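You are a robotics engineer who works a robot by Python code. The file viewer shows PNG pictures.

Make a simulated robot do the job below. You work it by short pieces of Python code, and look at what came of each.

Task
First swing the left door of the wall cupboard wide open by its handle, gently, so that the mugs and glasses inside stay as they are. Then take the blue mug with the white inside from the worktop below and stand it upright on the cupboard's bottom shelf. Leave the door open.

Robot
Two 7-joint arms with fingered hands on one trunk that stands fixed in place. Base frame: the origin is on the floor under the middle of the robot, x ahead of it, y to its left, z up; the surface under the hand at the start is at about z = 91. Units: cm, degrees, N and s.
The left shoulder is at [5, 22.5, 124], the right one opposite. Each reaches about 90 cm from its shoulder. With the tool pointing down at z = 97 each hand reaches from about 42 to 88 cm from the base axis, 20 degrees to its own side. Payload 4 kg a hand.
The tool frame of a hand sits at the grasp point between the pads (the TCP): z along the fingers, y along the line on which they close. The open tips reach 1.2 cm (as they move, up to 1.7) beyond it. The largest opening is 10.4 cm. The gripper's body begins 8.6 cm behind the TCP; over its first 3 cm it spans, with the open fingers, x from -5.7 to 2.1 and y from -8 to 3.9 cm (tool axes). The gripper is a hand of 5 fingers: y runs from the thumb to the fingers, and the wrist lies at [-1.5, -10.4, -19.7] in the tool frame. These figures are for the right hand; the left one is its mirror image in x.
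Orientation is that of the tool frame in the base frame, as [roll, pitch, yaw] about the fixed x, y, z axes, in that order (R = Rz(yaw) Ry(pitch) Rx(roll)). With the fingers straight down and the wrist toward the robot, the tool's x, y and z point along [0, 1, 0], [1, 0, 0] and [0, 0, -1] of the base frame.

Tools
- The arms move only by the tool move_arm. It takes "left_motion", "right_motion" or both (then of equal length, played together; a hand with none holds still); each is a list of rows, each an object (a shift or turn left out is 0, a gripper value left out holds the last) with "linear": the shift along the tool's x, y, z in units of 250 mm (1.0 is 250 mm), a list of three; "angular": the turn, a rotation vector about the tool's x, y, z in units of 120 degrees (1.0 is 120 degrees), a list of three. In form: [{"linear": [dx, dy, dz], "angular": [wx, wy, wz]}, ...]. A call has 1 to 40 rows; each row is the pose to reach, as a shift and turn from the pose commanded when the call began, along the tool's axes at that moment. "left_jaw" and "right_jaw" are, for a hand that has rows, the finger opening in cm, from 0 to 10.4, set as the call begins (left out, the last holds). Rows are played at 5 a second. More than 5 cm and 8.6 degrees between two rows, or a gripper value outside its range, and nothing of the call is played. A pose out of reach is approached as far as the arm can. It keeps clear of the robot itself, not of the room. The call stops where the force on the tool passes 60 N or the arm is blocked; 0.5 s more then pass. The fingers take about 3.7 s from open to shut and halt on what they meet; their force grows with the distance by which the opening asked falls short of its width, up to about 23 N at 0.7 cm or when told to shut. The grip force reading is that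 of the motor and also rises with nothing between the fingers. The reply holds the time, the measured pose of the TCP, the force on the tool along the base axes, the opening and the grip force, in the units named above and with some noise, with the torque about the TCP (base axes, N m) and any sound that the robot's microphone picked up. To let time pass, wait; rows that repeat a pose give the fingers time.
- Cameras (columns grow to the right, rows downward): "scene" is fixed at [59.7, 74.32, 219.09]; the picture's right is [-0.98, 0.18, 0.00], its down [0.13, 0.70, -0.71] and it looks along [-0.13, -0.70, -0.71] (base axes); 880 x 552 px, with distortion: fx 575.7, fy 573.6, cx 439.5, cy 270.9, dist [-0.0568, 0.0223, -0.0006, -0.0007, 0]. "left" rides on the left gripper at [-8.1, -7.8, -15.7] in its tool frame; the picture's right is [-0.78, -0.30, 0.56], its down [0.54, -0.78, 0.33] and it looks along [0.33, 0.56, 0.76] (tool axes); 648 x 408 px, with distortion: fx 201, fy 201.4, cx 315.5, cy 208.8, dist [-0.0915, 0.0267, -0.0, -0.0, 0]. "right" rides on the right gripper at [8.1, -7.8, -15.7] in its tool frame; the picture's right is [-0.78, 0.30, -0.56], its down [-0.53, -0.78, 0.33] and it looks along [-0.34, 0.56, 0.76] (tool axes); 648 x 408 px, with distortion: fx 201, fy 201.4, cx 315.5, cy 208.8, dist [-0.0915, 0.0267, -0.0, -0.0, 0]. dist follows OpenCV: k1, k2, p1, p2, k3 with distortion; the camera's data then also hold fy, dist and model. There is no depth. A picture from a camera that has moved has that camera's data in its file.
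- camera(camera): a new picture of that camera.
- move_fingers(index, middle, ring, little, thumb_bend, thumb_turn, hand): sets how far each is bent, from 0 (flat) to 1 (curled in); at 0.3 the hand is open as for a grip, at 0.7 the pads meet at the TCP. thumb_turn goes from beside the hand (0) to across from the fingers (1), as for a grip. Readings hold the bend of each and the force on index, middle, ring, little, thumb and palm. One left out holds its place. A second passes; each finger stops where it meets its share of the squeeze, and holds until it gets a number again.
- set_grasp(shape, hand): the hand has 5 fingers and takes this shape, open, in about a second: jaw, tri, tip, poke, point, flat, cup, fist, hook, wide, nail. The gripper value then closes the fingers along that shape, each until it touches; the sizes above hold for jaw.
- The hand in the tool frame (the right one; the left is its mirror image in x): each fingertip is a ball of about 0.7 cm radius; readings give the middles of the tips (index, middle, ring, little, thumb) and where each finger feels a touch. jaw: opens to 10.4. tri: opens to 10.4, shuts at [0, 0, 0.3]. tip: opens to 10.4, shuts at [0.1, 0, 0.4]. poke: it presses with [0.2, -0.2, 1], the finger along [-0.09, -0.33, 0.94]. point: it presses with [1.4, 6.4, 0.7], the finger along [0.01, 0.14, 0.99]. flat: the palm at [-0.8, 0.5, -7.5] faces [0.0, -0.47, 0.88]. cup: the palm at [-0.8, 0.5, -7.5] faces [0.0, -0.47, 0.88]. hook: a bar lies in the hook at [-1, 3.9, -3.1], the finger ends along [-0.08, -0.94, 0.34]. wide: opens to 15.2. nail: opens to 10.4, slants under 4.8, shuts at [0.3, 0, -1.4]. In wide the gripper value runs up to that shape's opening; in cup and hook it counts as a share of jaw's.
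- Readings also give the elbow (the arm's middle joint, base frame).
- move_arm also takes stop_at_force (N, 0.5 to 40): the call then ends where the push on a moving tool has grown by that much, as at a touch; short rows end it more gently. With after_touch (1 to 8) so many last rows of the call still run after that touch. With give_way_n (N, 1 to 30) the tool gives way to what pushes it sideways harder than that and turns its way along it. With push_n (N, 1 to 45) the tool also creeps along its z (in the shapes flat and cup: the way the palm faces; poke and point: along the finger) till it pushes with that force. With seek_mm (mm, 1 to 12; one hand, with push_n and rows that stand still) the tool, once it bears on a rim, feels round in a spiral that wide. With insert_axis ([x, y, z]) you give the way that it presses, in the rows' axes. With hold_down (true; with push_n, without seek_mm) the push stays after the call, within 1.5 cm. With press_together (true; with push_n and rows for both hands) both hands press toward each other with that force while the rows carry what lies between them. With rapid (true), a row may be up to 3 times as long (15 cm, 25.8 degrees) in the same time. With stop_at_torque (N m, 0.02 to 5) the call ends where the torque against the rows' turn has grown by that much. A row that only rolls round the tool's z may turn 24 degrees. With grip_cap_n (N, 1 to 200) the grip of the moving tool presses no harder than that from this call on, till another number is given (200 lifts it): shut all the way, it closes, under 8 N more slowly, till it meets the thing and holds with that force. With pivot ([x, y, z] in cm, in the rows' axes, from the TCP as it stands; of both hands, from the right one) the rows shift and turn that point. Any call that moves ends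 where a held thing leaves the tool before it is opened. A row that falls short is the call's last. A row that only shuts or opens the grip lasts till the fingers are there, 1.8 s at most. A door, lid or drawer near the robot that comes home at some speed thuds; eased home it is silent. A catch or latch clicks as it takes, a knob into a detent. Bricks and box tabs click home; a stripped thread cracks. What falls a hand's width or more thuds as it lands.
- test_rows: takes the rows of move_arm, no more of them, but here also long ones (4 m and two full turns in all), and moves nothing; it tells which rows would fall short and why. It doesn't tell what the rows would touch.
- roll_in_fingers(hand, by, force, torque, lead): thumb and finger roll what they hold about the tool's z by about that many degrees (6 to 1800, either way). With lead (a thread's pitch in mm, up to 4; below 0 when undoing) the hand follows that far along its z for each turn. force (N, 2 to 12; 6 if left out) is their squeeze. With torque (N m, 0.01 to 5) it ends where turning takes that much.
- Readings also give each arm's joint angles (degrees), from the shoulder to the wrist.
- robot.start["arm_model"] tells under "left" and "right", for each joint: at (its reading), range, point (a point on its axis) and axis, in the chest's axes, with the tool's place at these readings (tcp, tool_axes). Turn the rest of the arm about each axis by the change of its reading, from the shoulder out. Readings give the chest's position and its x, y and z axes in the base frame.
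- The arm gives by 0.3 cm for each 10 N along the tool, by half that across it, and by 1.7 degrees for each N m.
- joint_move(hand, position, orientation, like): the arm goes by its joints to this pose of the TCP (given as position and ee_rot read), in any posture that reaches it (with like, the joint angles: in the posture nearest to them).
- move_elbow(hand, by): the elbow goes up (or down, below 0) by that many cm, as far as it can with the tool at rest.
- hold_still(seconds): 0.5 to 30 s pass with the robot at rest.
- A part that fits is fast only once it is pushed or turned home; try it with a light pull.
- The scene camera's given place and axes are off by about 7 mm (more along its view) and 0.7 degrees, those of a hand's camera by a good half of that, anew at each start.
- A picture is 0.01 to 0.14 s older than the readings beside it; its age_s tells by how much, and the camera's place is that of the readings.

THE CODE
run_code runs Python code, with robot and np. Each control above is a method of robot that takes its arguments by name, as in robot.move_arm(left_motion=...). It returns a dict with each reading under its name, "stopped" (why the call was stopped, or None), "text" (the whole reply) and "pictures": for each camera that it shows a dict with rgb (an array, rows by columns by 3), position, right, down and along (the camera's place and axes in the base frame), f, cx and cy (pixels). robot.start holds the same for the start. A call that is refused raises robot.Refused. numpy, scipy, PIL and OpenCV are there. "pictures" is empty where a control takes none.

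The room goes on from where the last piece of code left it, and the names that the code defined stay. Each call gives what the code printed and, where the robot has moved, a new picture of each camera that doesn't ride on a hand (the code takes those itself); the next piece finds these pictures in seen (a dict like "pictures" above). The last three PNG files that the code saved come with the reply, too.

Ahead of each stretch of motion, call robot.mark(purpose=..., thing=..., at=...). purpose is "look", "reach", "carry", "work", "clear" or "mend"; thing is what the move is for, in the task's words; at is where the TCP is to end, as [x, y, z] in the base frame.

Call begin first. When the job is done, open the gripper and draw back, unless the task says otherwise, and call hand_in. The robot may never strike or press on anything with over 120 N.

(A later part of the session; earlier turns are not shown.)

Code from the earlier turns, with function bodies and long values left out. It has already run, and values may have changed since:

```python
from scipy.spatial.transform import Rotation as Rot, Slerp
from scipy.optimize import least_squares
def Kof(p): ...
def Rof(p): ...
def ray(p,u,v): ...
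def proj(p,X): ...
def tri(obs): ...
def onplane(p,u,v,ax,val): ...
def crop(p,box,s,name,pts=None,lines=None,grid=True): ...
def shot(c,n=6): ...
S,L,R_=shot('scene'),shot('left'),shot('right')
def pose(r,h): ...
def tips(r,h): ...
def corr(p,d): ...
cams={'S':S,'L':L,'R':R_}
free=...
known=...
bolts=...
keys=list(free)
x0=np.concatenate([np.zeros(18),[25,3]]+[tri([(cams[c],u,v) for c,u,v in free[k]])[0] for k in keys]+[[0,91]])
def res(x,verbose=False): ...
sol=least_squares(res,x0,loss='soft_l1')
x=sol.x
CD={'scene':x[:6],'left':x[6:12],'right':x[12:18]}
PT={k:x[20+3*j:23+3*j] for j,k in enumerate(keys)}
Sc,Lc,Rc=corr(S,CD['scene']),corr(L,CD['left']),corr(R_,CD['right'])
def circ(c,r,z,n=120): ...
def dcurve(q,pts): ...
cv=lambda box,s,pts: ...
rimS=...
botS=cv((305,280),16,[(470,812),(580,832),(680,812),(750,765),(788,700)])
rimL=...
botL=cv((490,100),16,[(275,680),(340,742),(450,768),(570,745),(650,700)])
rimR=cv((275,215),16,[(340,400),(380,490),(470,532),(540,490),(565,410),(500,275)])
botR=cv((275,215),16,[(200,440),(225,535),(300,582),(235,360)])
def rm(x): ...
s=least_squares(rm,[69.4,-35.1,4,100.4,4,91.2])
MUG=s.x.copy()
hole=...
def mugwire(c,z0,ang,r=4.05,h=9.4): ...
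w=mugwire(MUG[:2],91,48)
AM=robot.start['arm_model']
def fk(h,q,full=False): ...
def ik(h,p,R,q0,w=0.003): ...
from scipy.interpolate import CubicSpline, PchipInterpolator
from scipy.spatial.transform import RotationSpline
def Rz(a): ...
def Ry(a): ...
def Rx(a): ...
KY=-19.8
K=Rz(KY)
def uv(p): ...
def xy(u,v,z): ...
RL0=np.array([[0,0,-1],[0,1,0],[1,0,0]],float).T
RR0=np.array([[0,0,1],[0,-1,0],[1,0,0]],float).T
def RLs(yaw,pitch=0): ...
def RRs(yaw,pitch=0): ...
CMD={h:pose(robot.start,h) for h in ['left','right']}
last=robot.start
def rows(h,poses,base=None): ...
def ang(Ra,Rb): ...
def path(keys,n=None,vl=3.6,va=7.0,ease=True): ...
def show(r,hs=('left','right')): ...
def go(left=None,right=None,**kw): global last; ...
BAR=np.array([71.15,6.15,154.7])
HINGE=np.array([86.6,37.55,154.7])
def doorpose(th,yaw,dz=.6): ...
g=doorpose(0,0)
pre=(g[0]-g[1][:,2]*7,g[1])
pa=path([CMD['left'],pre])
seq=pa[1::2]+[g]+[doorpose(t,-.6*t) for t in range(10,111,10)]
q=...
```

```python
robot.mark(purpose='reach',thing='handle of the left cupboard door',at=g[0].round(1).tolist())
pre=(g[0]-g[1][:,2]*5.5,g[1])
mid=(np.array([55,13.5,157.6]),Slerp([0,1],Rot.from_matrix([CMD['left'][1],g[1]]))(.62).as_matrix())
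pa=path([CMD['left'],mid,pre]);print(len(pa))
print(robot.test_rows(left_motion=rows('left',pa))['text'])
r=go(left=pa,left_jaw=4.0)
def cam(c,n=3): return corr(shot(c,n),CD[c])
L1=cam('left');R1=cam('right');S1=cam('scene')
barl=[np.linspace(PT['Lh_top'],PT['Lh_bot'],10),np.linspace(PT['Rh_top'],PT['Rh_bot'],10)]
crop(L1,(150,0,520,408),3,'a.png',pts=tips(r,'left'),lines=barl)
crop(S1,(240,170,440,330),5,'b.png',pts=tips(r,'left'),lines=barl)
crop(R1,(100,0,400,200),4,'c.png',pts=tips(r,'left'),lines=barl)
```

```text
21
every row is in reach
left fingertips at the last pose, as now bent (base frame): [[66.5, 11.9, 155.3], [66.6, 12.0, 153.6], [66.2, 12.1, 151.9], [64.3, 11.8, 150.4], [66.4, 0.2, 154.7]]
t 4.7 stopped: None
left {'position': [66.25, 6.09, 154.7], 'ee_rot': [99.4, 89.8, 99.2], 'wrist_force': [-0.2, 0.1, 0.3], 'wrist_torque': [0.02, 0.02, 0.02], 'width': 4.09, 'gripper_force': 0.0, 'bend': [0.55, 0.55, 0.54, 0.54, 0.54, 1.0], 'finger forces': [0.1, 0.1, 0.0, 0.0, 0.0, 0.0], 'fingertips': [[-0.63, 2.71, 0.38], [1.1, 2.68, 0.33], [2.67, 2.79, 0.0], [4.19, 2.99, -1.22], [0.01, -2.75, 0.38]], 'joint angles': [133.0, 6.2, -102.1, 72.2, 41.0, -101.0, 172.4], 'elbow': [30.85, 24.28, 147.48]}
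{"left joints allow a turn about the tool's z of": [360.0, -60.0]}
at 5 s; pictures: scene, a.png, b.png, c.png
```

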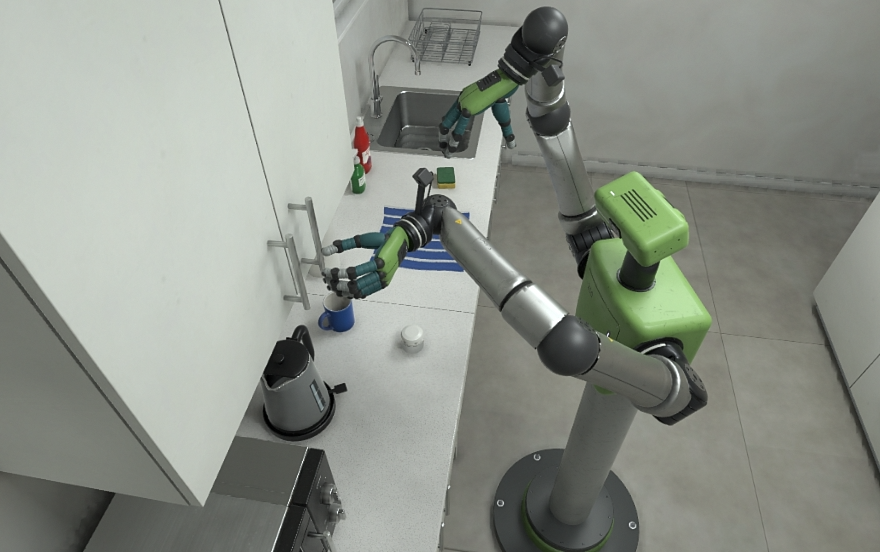

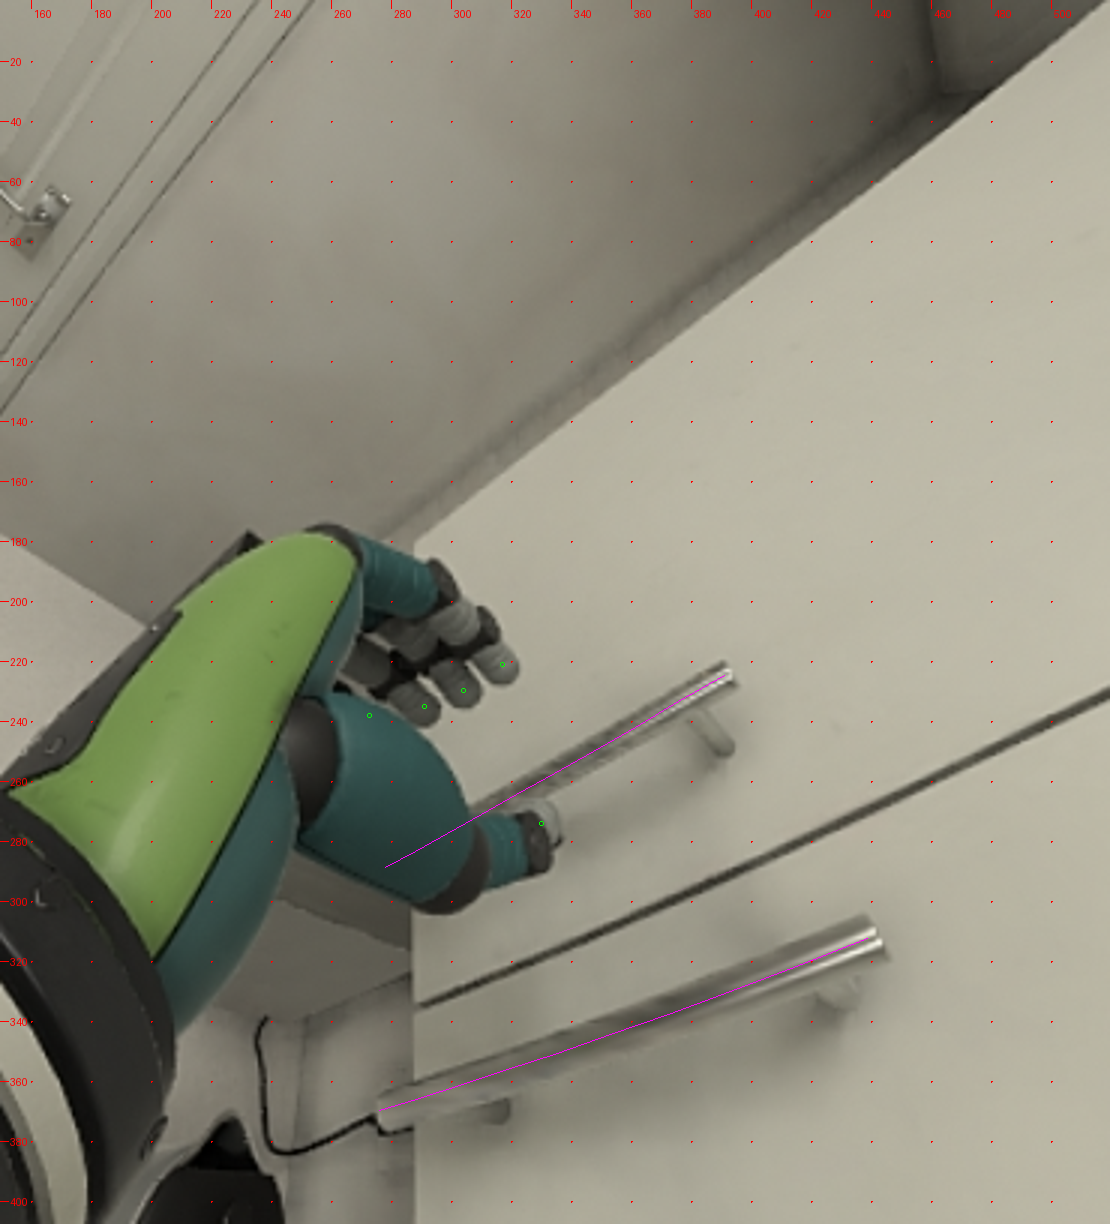

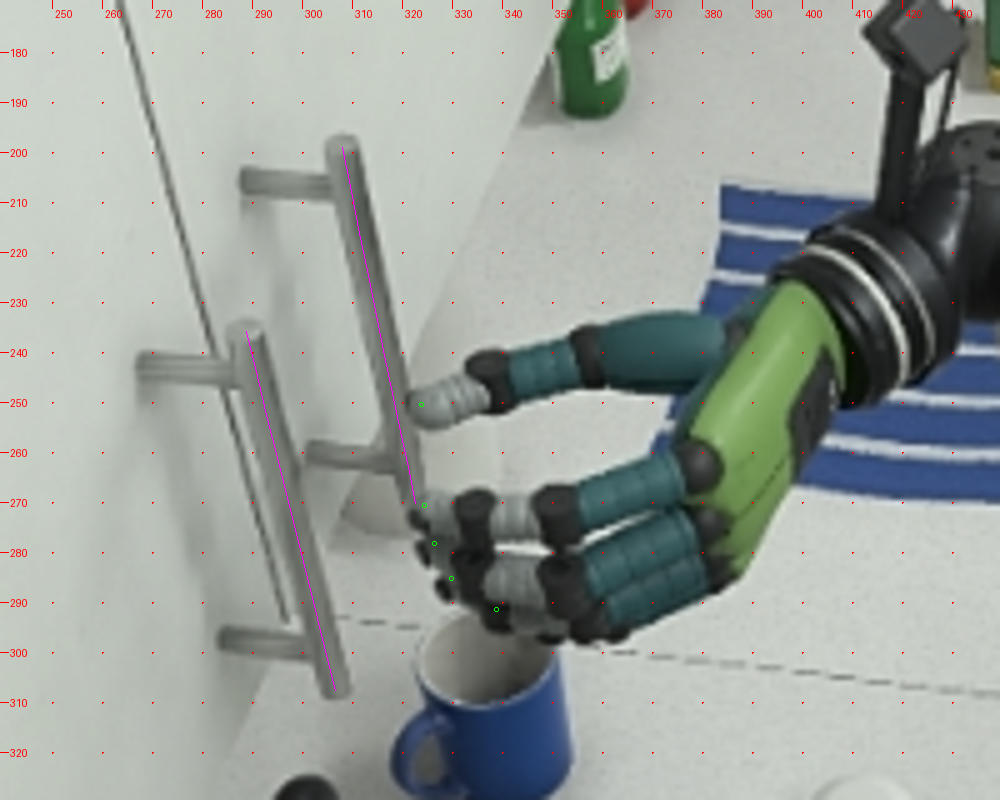

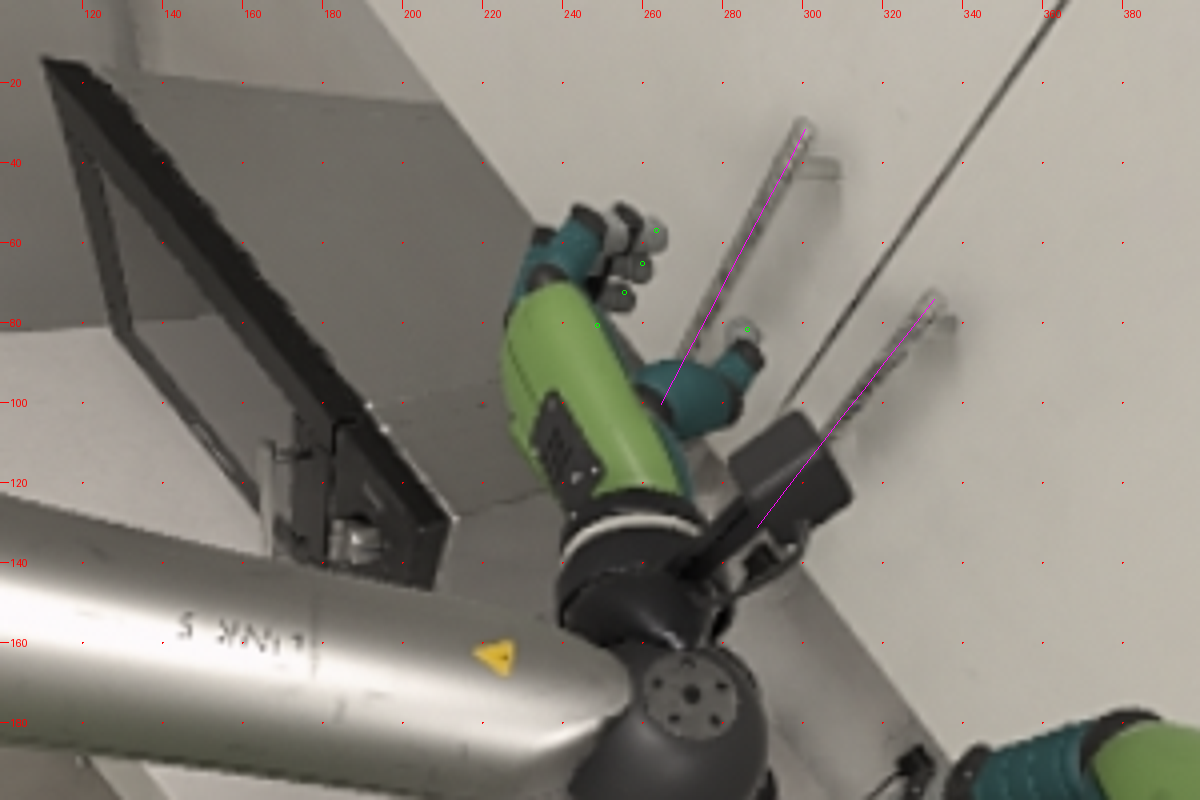

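```python
BAR=np.array([71.1,6.2,154.7]);g=doorpose(0,0)
r=go(left=path([CMD['left'],g],n=5))
r=go(left=[g],left_jaw=0,grip_cap_n=18)
L1=cam('left');S1=cam('scene')
crop(L1,(220,150,460,400),4,'a.png',pts=tips(r,'left'))
crop(S1,(240,170,440,330),5,'b.png',pts=tips(r,'left'))
```

```text
t 6.2 stopped: None
left {'position': [71.63, 6.15, 154.71], 'ee_rot': [99.4, 89.8, 99.2], 'wrist_force': [-1.0, 0.3, 0.3], 'wrist_torque': [-0.02, -0.03, -0.02], 'width': 4.09, 'gripper_force': 0.1, 'bend': [0.55, 0.55, 0.54, 0.54, 0.54, 1.0], 'finger forces': [0.0, 0.1, 0.1, 0.1, 0.0, 0.1], 'fingertips': [[-0.63, 2.71, 0.38], [1.1, 2.68, 0.33], [2.67, 2.79, 0.0], [4.19, 2.99, -1.22], [0.01, -2.75, 0.38]], 'joint angles': [126.3, 2.0, -98.4, 58.1, 33.7, -94.2, 166.6], 'elbow': [33.56, 21.59, 144.32]}
{"left joints allow a turn about the tool's z of": [170.0, -60.0]}
t 8.7 stopped: None
left {'position': [71.83, 6.29, 154.8], 'ee_rot': [130.9, 89.8, 130.7], 'wrist_force': [1.8, 2.3, 0.7], 'mean force': [0.5, 0.7, -0.03], 'wrist_torque': [0.18, 0.14, 0.0], 'width': 0.43, 'gripper_force': 18.0, 'bend': [0.7, 0.7, 0.69, 0.71, 0.67, 1.0], 'finger forces': [8.9, 3.9, 1.3, 5.3, 16.0, 0.0], 'fingertips': [[-0.58, 0.61, 0.34], [1.06, 0.86, 0.25], [2.73, 0.99, 0.04], [4.35, 0.57, -1.19], [-0.17, -0.99, 0.17]], 'touch': [[-0.69, 0.43, -0.2], [1.08, 0.38, -0.03], [2.65, 0.49, -0.21], [4.4, 0.46, -0.63], [-0.07, -0.57, -0.16]], 'joint angles': [126.3, 2.1, -98.5, 58.1, 33.7, -94.2, 166.3], 'elbow': [33.56, 21.59, 144.32]}
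{"left joints allow a turn about the tool's z of": [170.0, -60.0]}
at 9 s; pictures: scene, a.png, b.png
```

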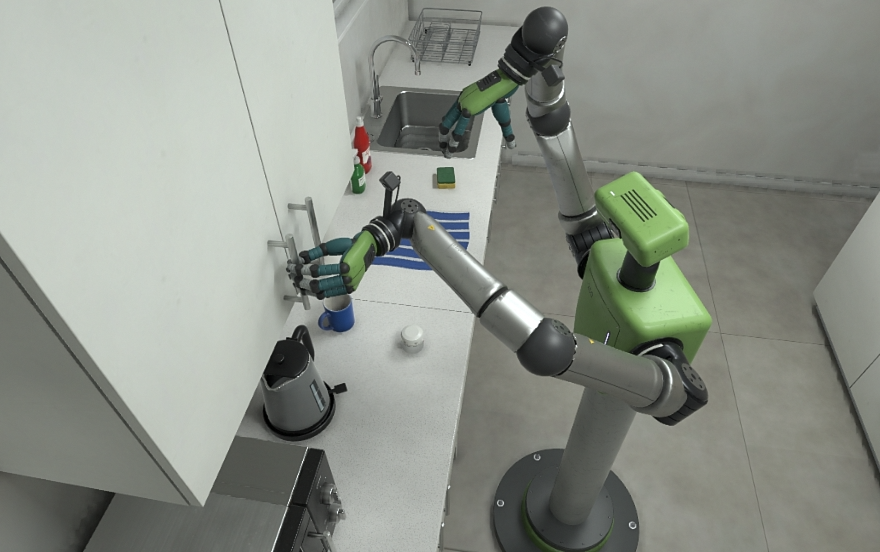

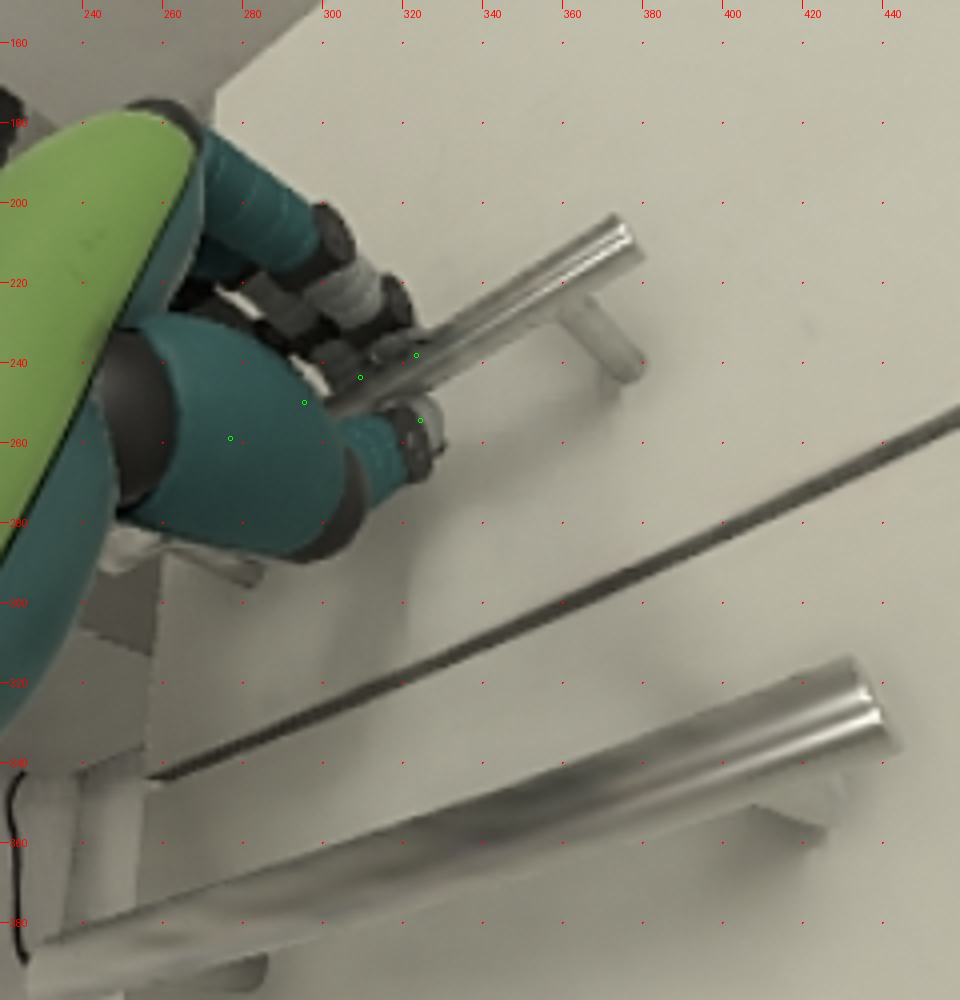

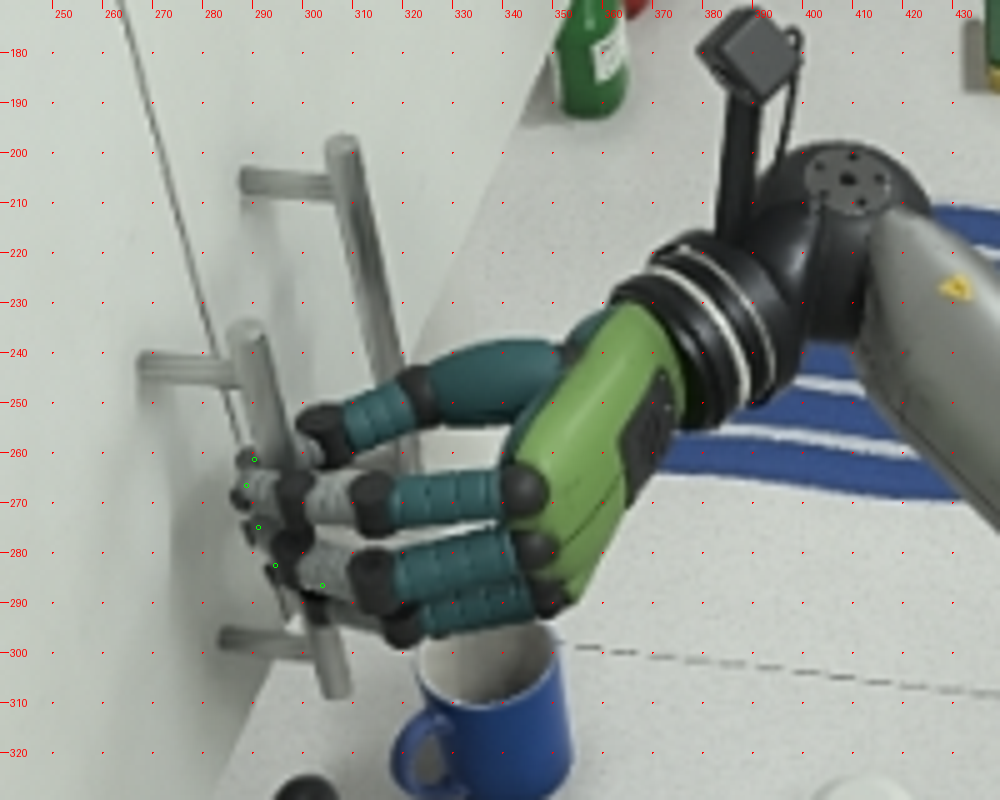

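```python
yawf=PchipInterpolator([0,15,40,70,100],[0,-13,-31,-47,-59])
def arc(t0,t1,n,a=.35,b=.2):
    s=(np.arange(n)+.5)/n;w=np.minimum(1,np.minimum(s/a,(1-s)/b)+.08)
    th=t0+(t1-t0)*np.cumsum(w)/w.sum()
    return [doorpose(t,float(yawf(t))) for t in th]
robot.mark(purpose='work',thing='left door of the wall cupboard',at=doorpose(100,-59)[0].round(1).tolist())
r=go(left=arc(0,30,18));print(r['text'][-300:])
L1=cam('left');S1=cam('scene');R1=cam('right')
def doorpts(th): return np.array([HINGE+Rz(-th)@(PT[k]-HINGE) for k in['Lh_top','Lh_bot','Lpost_top','Lpost_bot','gap_bot','doorL_corner']])
crop(L1,(0,0,648,408),2,'a.png',pts=doorpts(30))
crop(S1,(150,170,520,552),3,'b.png',pts=doorpts(30))
crop(R1,(60,0,400,200),4,'c.png',pts=doorpts(30))
```

```text
t 12.8 stopped: None
left {'position': [58.0, 17.81, 154.68], 'ee_rot': [150.2, 89.6, 125.6], 'wrist_force': [1.2, 0.9, 0.0], 'wrist_torque': [0.21, -0.02, -0.03], 'width': 0.18, 'gripper_force': 18.0, 'bend': [0.69, 0.7, 0.69, 0.71, 0.67, 1.0], 'finger forces': [9.1, 3.2, 1.8, 5.0, 15.4, 0.0], 'fingertips': [[-0.85, 0.58, 0.41], [1.03, 0.7, 0.37], [2.73, 0.87, -0.02], [4.35, 0.57, -1.19], [-0.17, -0.99, 0.17]], 'touch': [[-0.8, 0.35, -0.25], [0.99, 0.32, 0.05], [2.69, 0.42, -0.07], [4.38, 0.38, -0.75], [-0.11, -0.7, -0.18]], 'joint angles': [128.2, 44.0, -83.3, 108.9, 40.3, -86.6, 159.4], 'elbow': [25.52, 45.4, 140.48]}
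{"left joints allow a turn about the tool's z of": [120.0, -50.0]}
4, -5.88, 0.15]]
right_joint angles: [158.5, 16.5, -88.8, 52.8, 110.2, -115.2, 40.3]
right_elbow: [17.29, -30.39, 155.71]
left joints allow a turn about the tool's z of: [120.0, -50.0]
chest position: [0.06, -0.13, 124.02]
chest axes: [[1.0, 0.0, -0.0002], [0.0, 1.0, -0.0001], [0.0002, 0.0001, 1.0]]
at 13 s; pictures: scene, a.png, b.png, c.png
```

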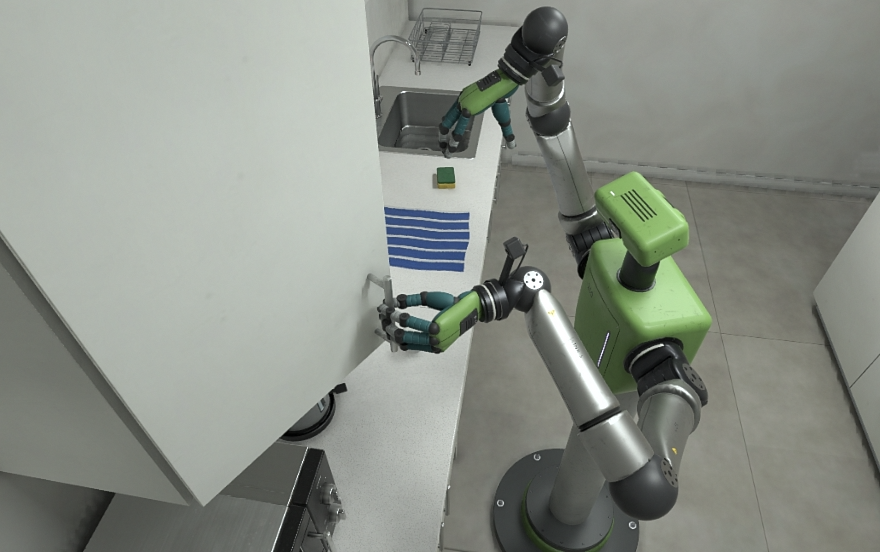

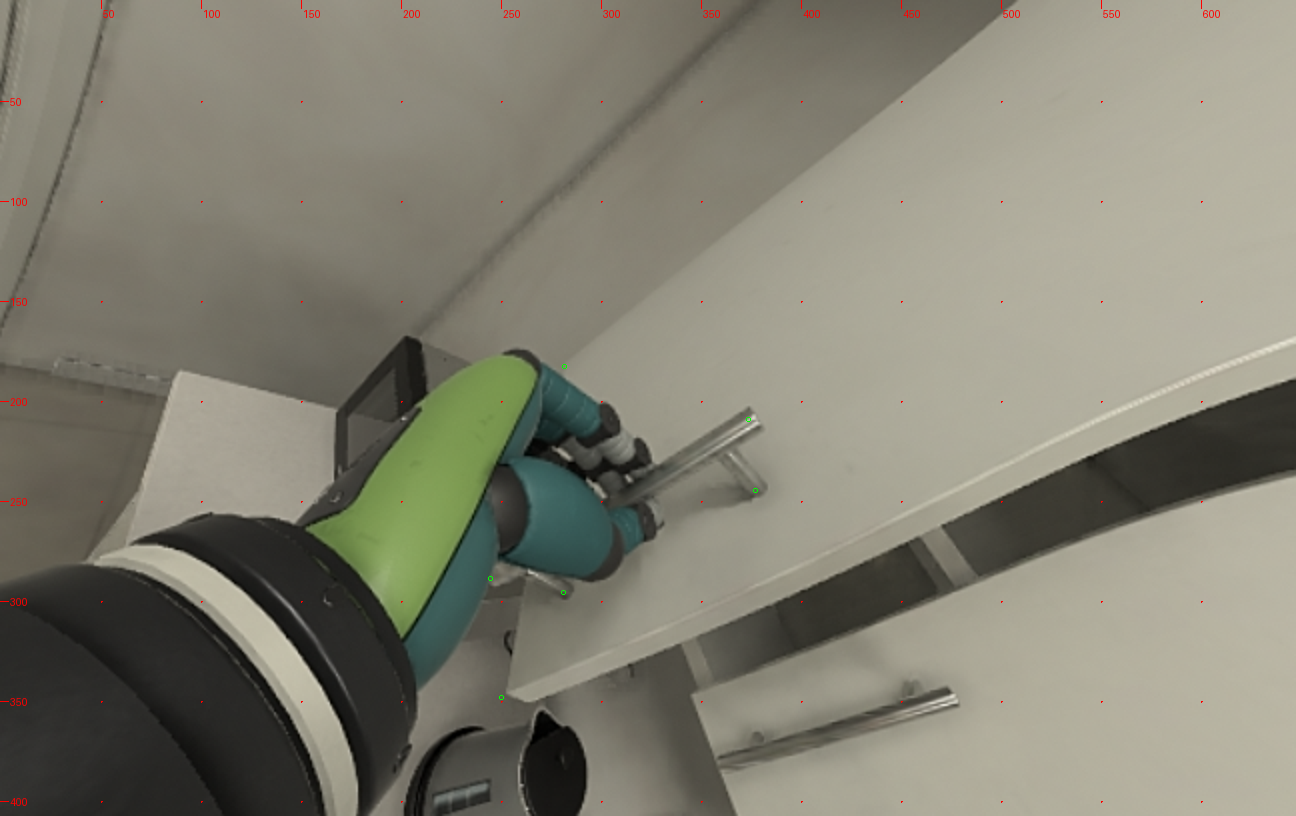

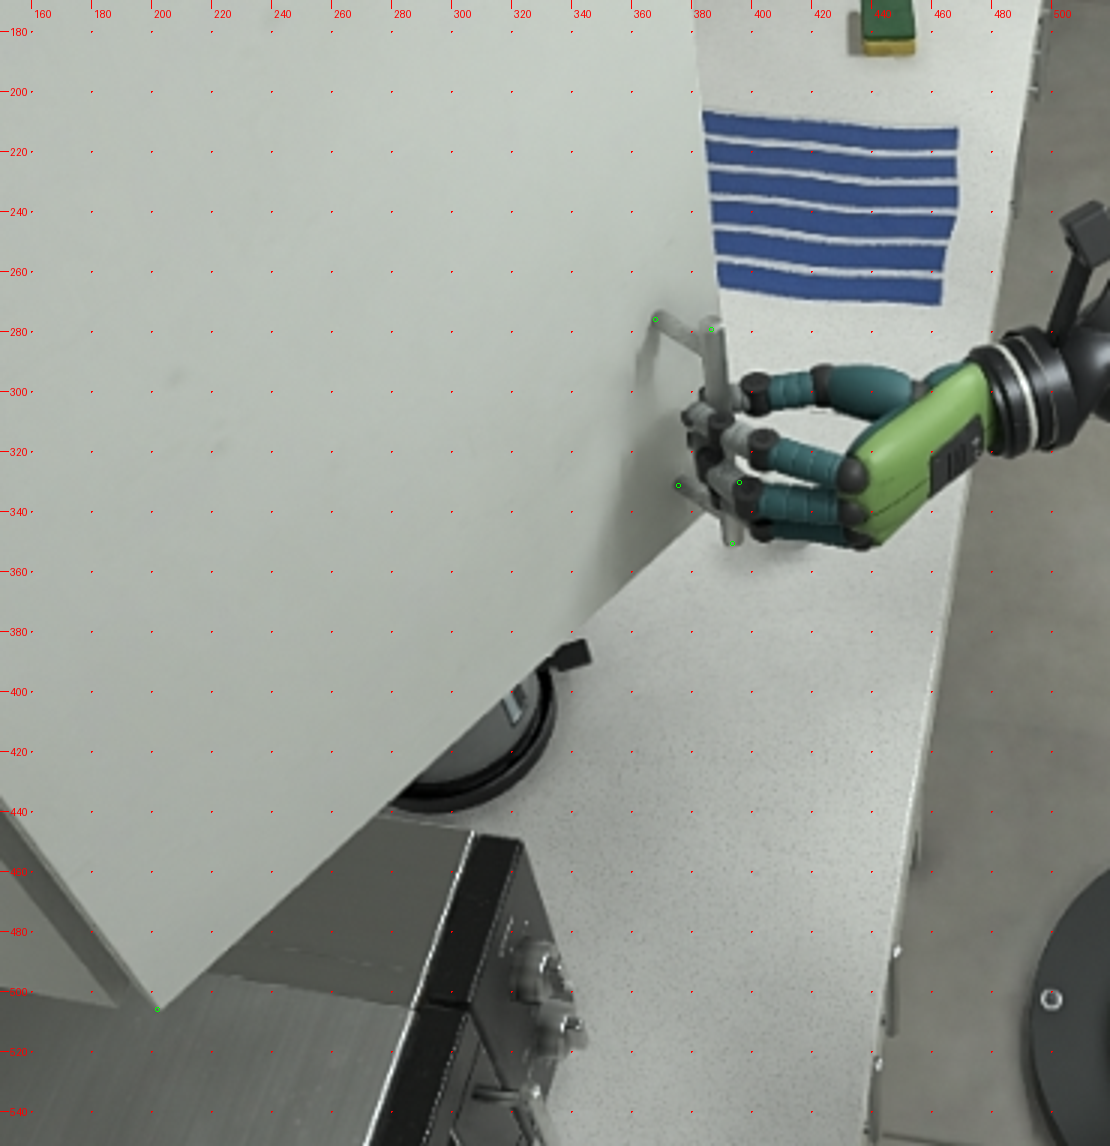

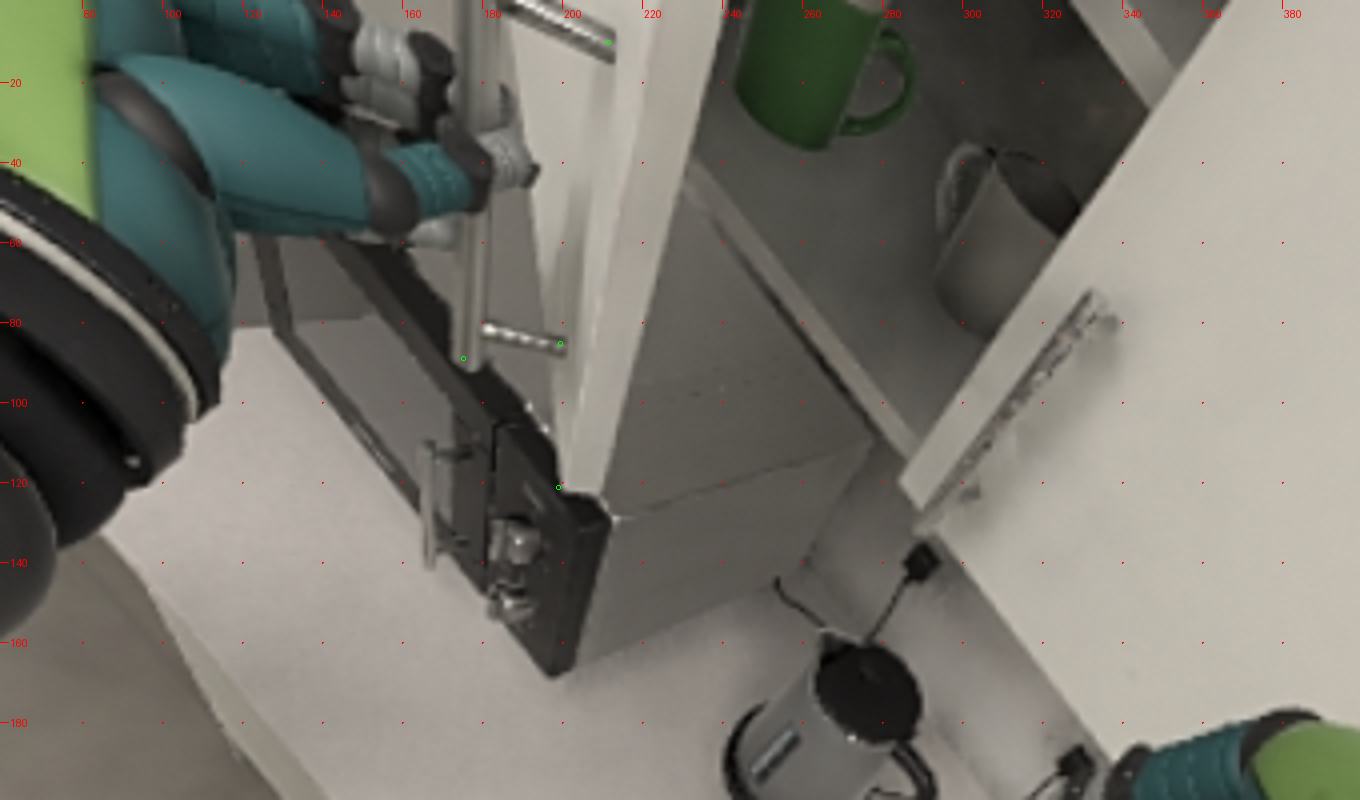

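```python
L30,R30=L1,R1
r=go(left=arc(30,85,21,.2,.2))
L1=cam('left');S1=cam('scene');R1=cam('right')
crop(L1,(0,0,648,408),2,'a.png',pts=doorpts(85))
crop(S1,(350,380,650,552),4,'b.png',pts=doorpts(85))
crop(R1,(120,0,400,160),5,'c.png')
```

```text
t 17.5 stopped: None
left {'position': [54.08, 50.05, 154.61], 'ee_rot': [99.6, 89.2, 46.4], 'wrist_force': [-3.4, 0.8, 0.5], 'wrist_torque': [0.31, -0.13, 0.01], 'width': 0.34, 'gripper_force': 18.0, 'bend': [0.71, 0.71, 0.7, 0.71, 0.67, 1.0], 'finger forces': [5.3, 1.4, 1.1, 8.6, 15.1, 0.0], 'fingertips': [[-0.68, 0.41, 0.34], [0.97, 0.33, 0.22], [2.77, 0.73, -0.13], [4.35, 0.57, -1.19], [-0.04, -0.87, 0.15]], 'touch': [[-0.76, 0.25, -0.51], [1.05, 0.24, -0.29], [2.81, 0.36, -0.47], [4.28, 0.28, -1.11], [-0.03, -0.67, -0.48]], 'joint angles': [122.1, 79.4, -74.2, 78.0, 110.3, -50.1, 72.7], 'elbow': [11.92, 56.5, 129.02]}
{"left joints allow a turn about the tool's z of": [50.0, -80.0]}
at 17 s; pictures: scene, a.png, b.png, c.png
```

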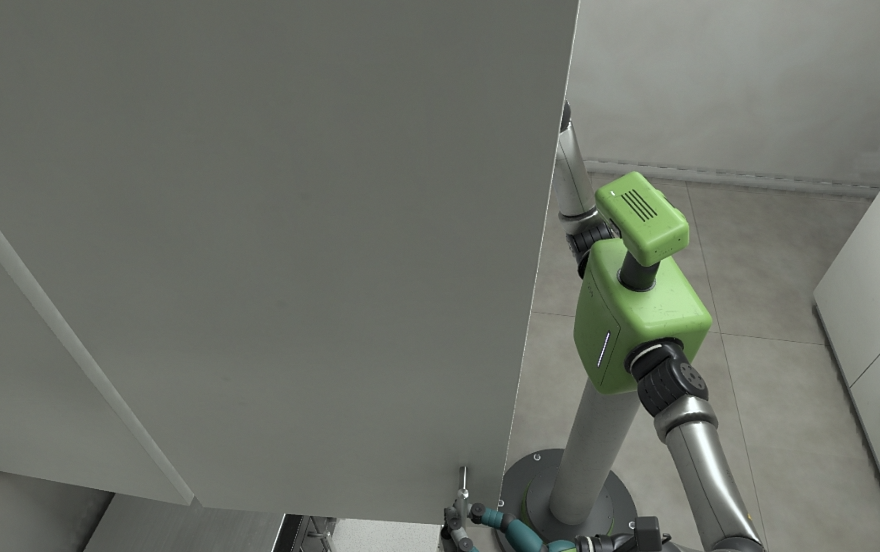

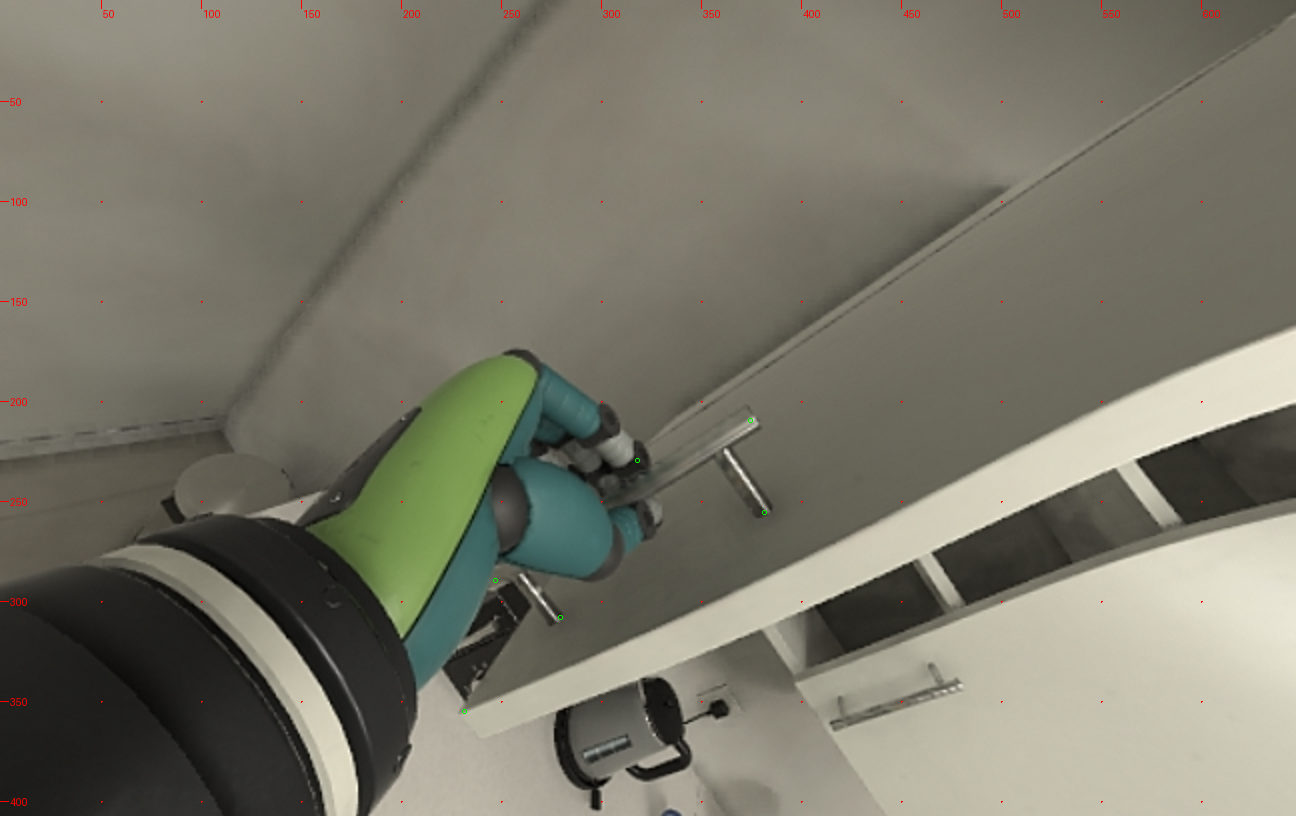

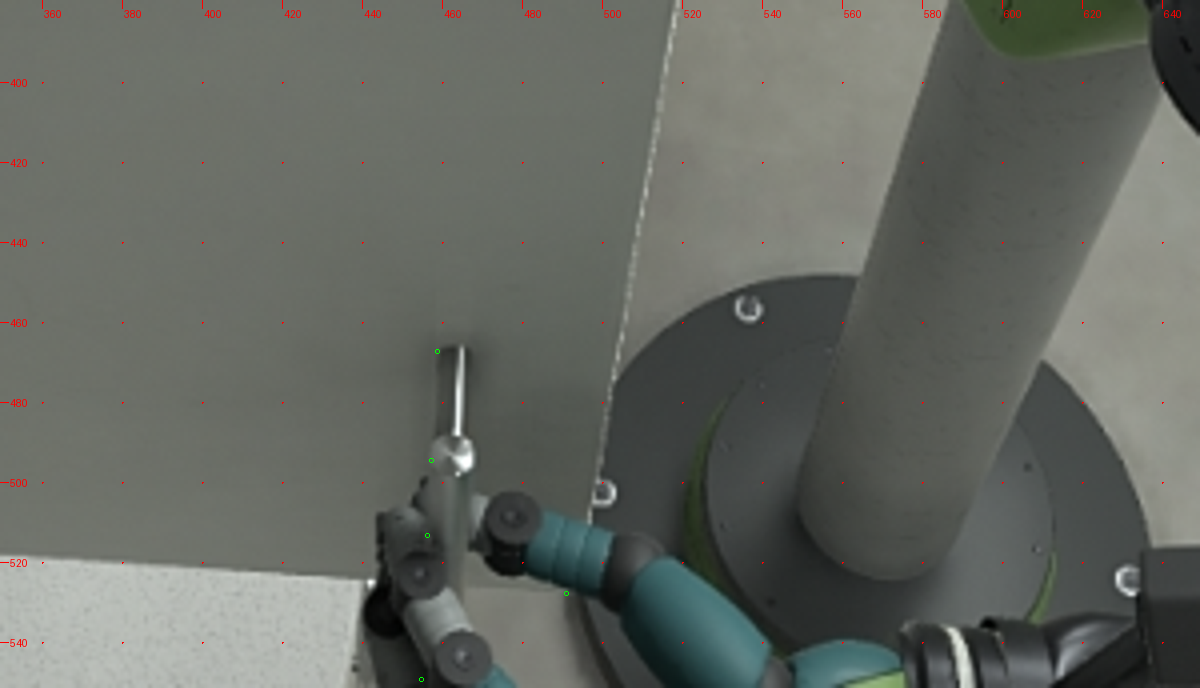

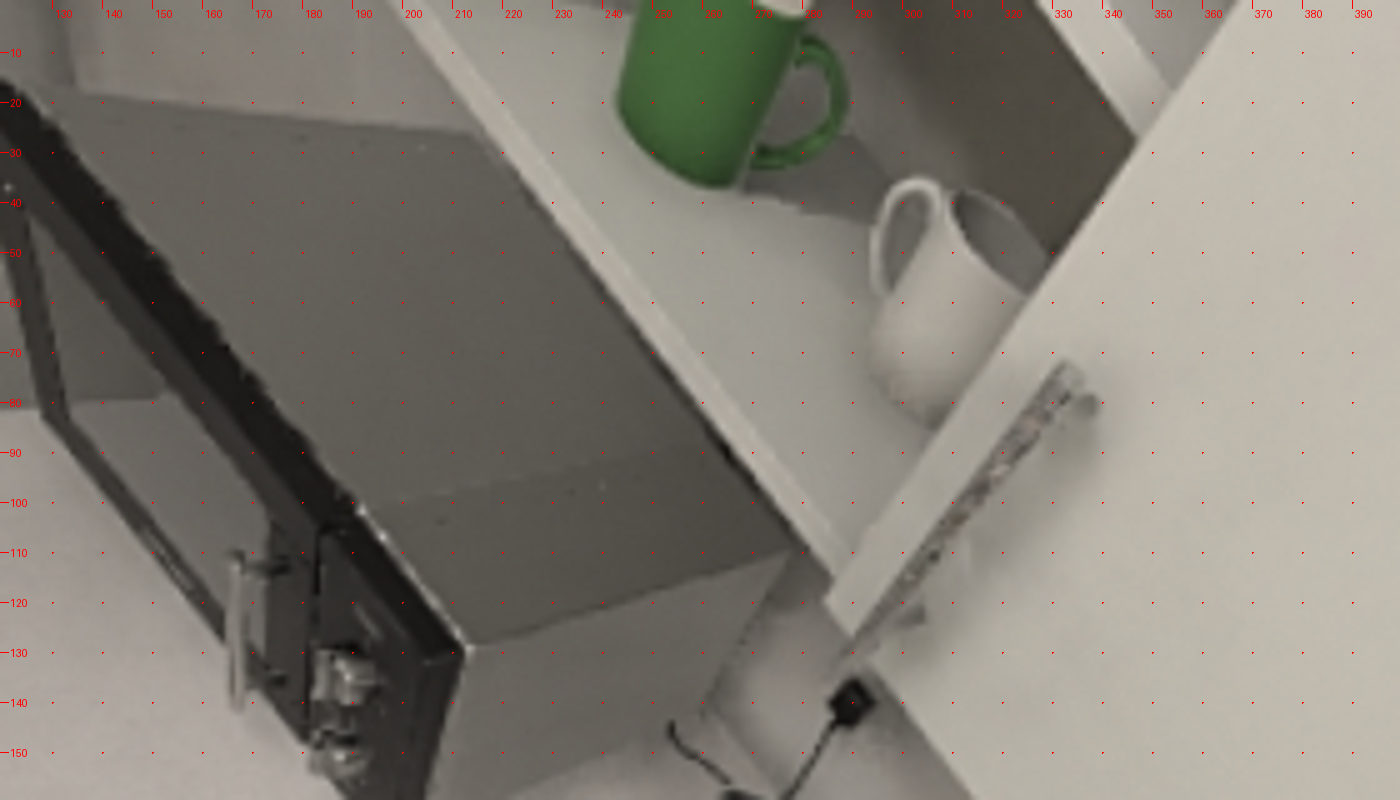

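```python
L85,R85=L1,R1
ps=arc(85,100,18,.1,.1)
ps=[(p+np.array([-.2,.05,0])*min(1,(i+1)/6),R) for i,(p,R) in enumerate(ps)]
r=go(left=ps,stop_at_force=6)
L1=cam('left');S1=cam('scene');R1=cam('right')
crop(L1,(200,150,480,408),4,'a.png',pts=doorpts(100))
```

```text
t 21.7 stopped: None
left {'position': [58.43, 57.91, 154.63], 'ee_rot': [87.5, 89.1, 28.1], 'wrist_force': [-2.3, 2.9, 2.7], 'wrist_torque': [0.31, -0.22, -0.07], 'width': 0.33, 'gripper_force': 18.7, 'bend': [0.71, 0.71, 0.71, 0.71, 0.67, 1.0], 'finger forces': [4.8, 1.0, 0.8, 8.6, 13.9, 0.1], 'fingertips': [[-0.68, 0.41, 0.34], [0.97, 0.33, 0.22], [2.77, 0.73, -0.13], [4.28, 0.58, -1.3], [-0.04, -0.87, 0.15]], 'touch': [[-0.64, 0.33, -0.45], [1.04, 0.14, -0.33], [2.68, 0.34, -0.44], [4.27, 0.33, -1.12], [-0.06, -0.69, -0.65]], 'joint angles': [119.4, 65.2, -67.8, 40.9, 123.8, -64.7, 44.0], 'elbow': [18.9, 53.16, 132.83]}
{"left joints allow a turn about the tool's z of": [60.0, -30.0]}
at 22 s; pictures: scene, a.png
```

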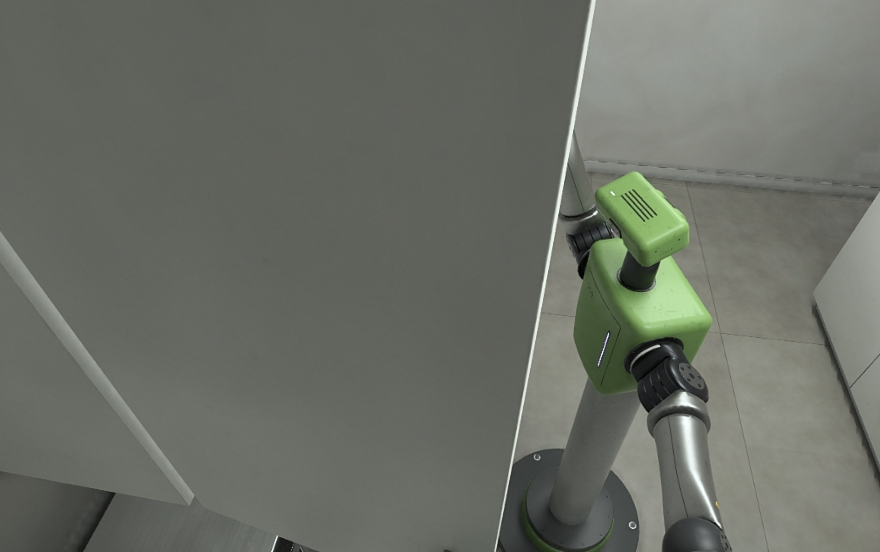

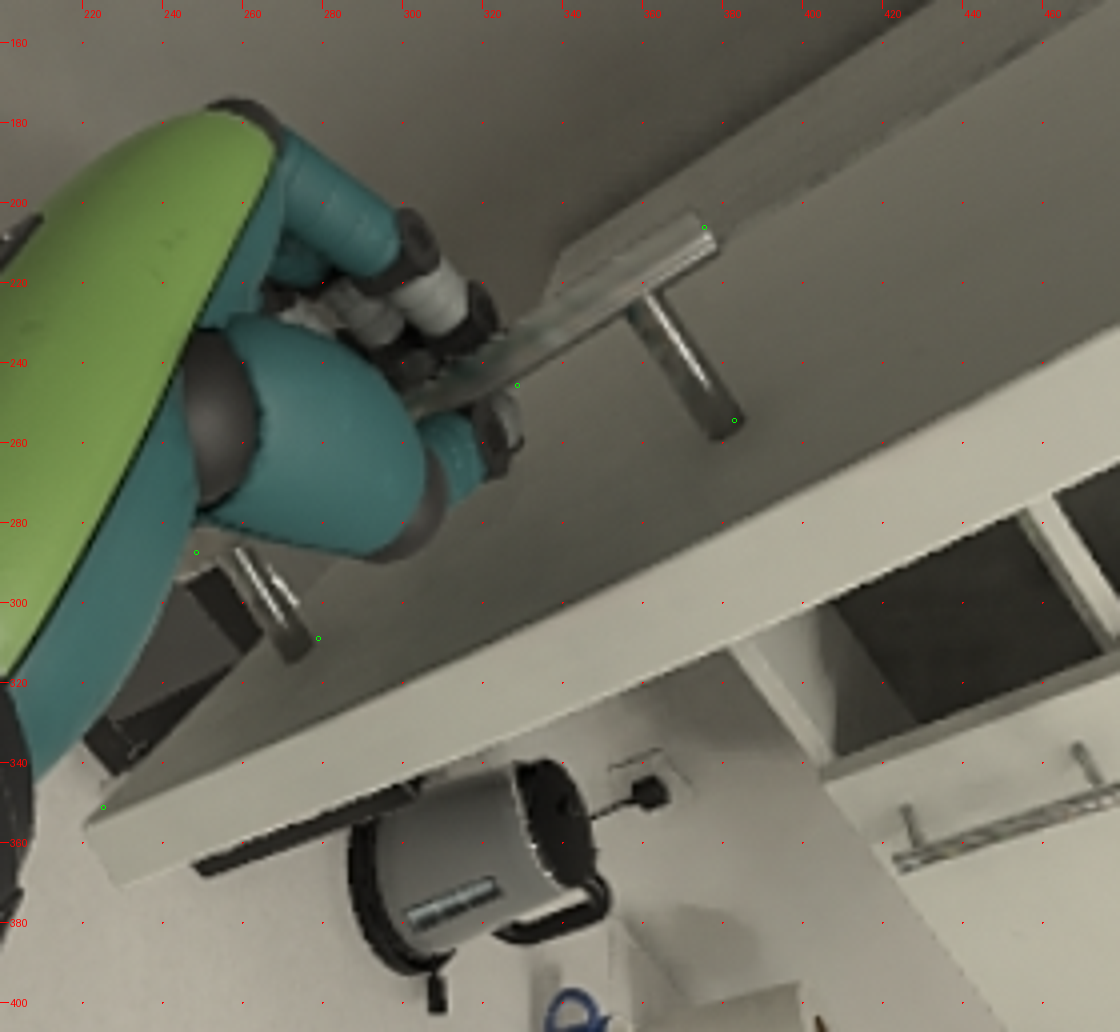

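```python
L100,R100=L1,cam('right',6)
def onuv(p,u,v,ax,val):
    o,d=ray(p,u,v);o=uv(o);d=uv(d);return o+d*(val-o[ax])/d[ax]
c5=lambda a,b:(120+a/5-.5,b/5-.5)
print('shelf lower edge (z=142.1)',[onuv(R100,*c5(*q),2,142.1) for q in[(385,0),(600,265),(825,578)]])
print('shelf upper edge (u=70.7)',[onuv(R100,*c5(*q),0,70.7) for q in[(413,0),(630,265),(843,560)]])
print('2nd shelf',[onuv(R100,*c5(*q),0,71.5) for q in[(1033,0),(1136,137),(1100,0),(1170,88)]])
c4=lambda a,b:(200+a/4-.5,150+b/4-.5)
print('L100 shelves',[onuv(L100,*c4(*q),0,70.7) for q in[(728,652),(822,765),(755,642),(837,757),(1025,508),(1100,650),(1053,495),(1118,610)]])
c2=lambda a,b:(a/2-.5,b/2-.5)
print('L30 shelves',[onuv(L30,*c2(*q),0,70.7) for q in[(680,645),(696,637),(921,536),(943,526)]])
def fitc(p,pts,z,x0,r=None):
    f=lambda x:dcurve(proj(p,circ(x[:2],r or x[2],z)),pts)
    s=least_squares(f,x0[:2] if r else x0);return uv([s.x[0],s.x[1],z]),s.x[2:],np.sqrt(np.mean(s.fun**2))
print('green',fitc(R100,[c5(*q) for q in[(617,105),(635,140),(670,172),(710,188),(738,183)]],144.3,[*xy(80,50,0)[:2],4]))
print('white',fitc(R100,[c5(*q) for q in[(866,345),(875,382),(900,410),(930,428)]],144.3,[*xy(85,33,0)[:2],4],3.8))
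print('back/side',[onuv(R100,*c5(*q),2,144) for q in[(590,0),(630,12)]])
grid=[np.array([xy(u,v,144) for v in np.linspace(25,63,10)]) for u in(71,75,80,85,90)]+[np.array([xy(u,v,144) for u in np.linspace(71,90,10)]) for v in(25,30,35,40,45,50,55,60)]
crop(R100,(180,0,380,140),7,'a.png',lines=grid)
q=dict(R100);q['rgb']=np.clip((R100['rgb'].astype(float)-60)*2,0,255).astype(np.uint8)
crop(q,(180,0,380,140),7,'b.png')
```

```text
shelf lower edge (z=142.1) [array([ 69.98,  62.82, 142.1 ]), array([ 70.82,  46.4 , 142.1 ]), array([ 69.81,  26.04, 142.1 ])]
shelf upper edge (u=70.7) [array([ 70.7 ,  61.83, 142.97]), array([ 70.7 ,  44.51, 143.77]), array([ 70.7 ,  26.17, 143.04])]
2nd shelf [array([ 71.5 ,  32.52, 165.26]), array([ 71.5 ,  26.43, 165.37]), array([ 71.5 ,  30.32, 166.96]), array([ 71.5 ,  26.42, 167.15])]
L100 shelves [array([ 70.7 ,  37.81, 141.7 ]), array([ 70.7 ,  25.25, 142.3 ]), array([ 70.7 ,  37.66, 143.92]), array([ 70.7 ,  25.45, 143.69]), array([ 70.7 ,  38.32, 165.09]), array([ 70.7 ,  25.73, 164.1 ]), array([ 70.7 ,  38.28, 167.03]), array([ 70.7 ,  28.15, 166.52])]
L30 shelves [array([ 70.7 ,  29.34, 142.12]), array([ 70.7 ,  29.44, 144.04]), array([ 70.7 ,  29.44, 165.53]), array([ 70.7 ,  29.41, 167.27])]
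green (array([ 80.45,  52.63, 144.3 ]), array([3.57]), np.float64(0.1213551778825531))
white (array([ 85.  ,  34.76, 144.3 ]), array([], dtype=float64), np.float64(0.12819883724158115))
back/side [array([ 82.1 ,  62.88, 144.  ]), array([ 84.77,  62.6 , 144.  ])]
at 22 s; pictures: a.png, b.png
```

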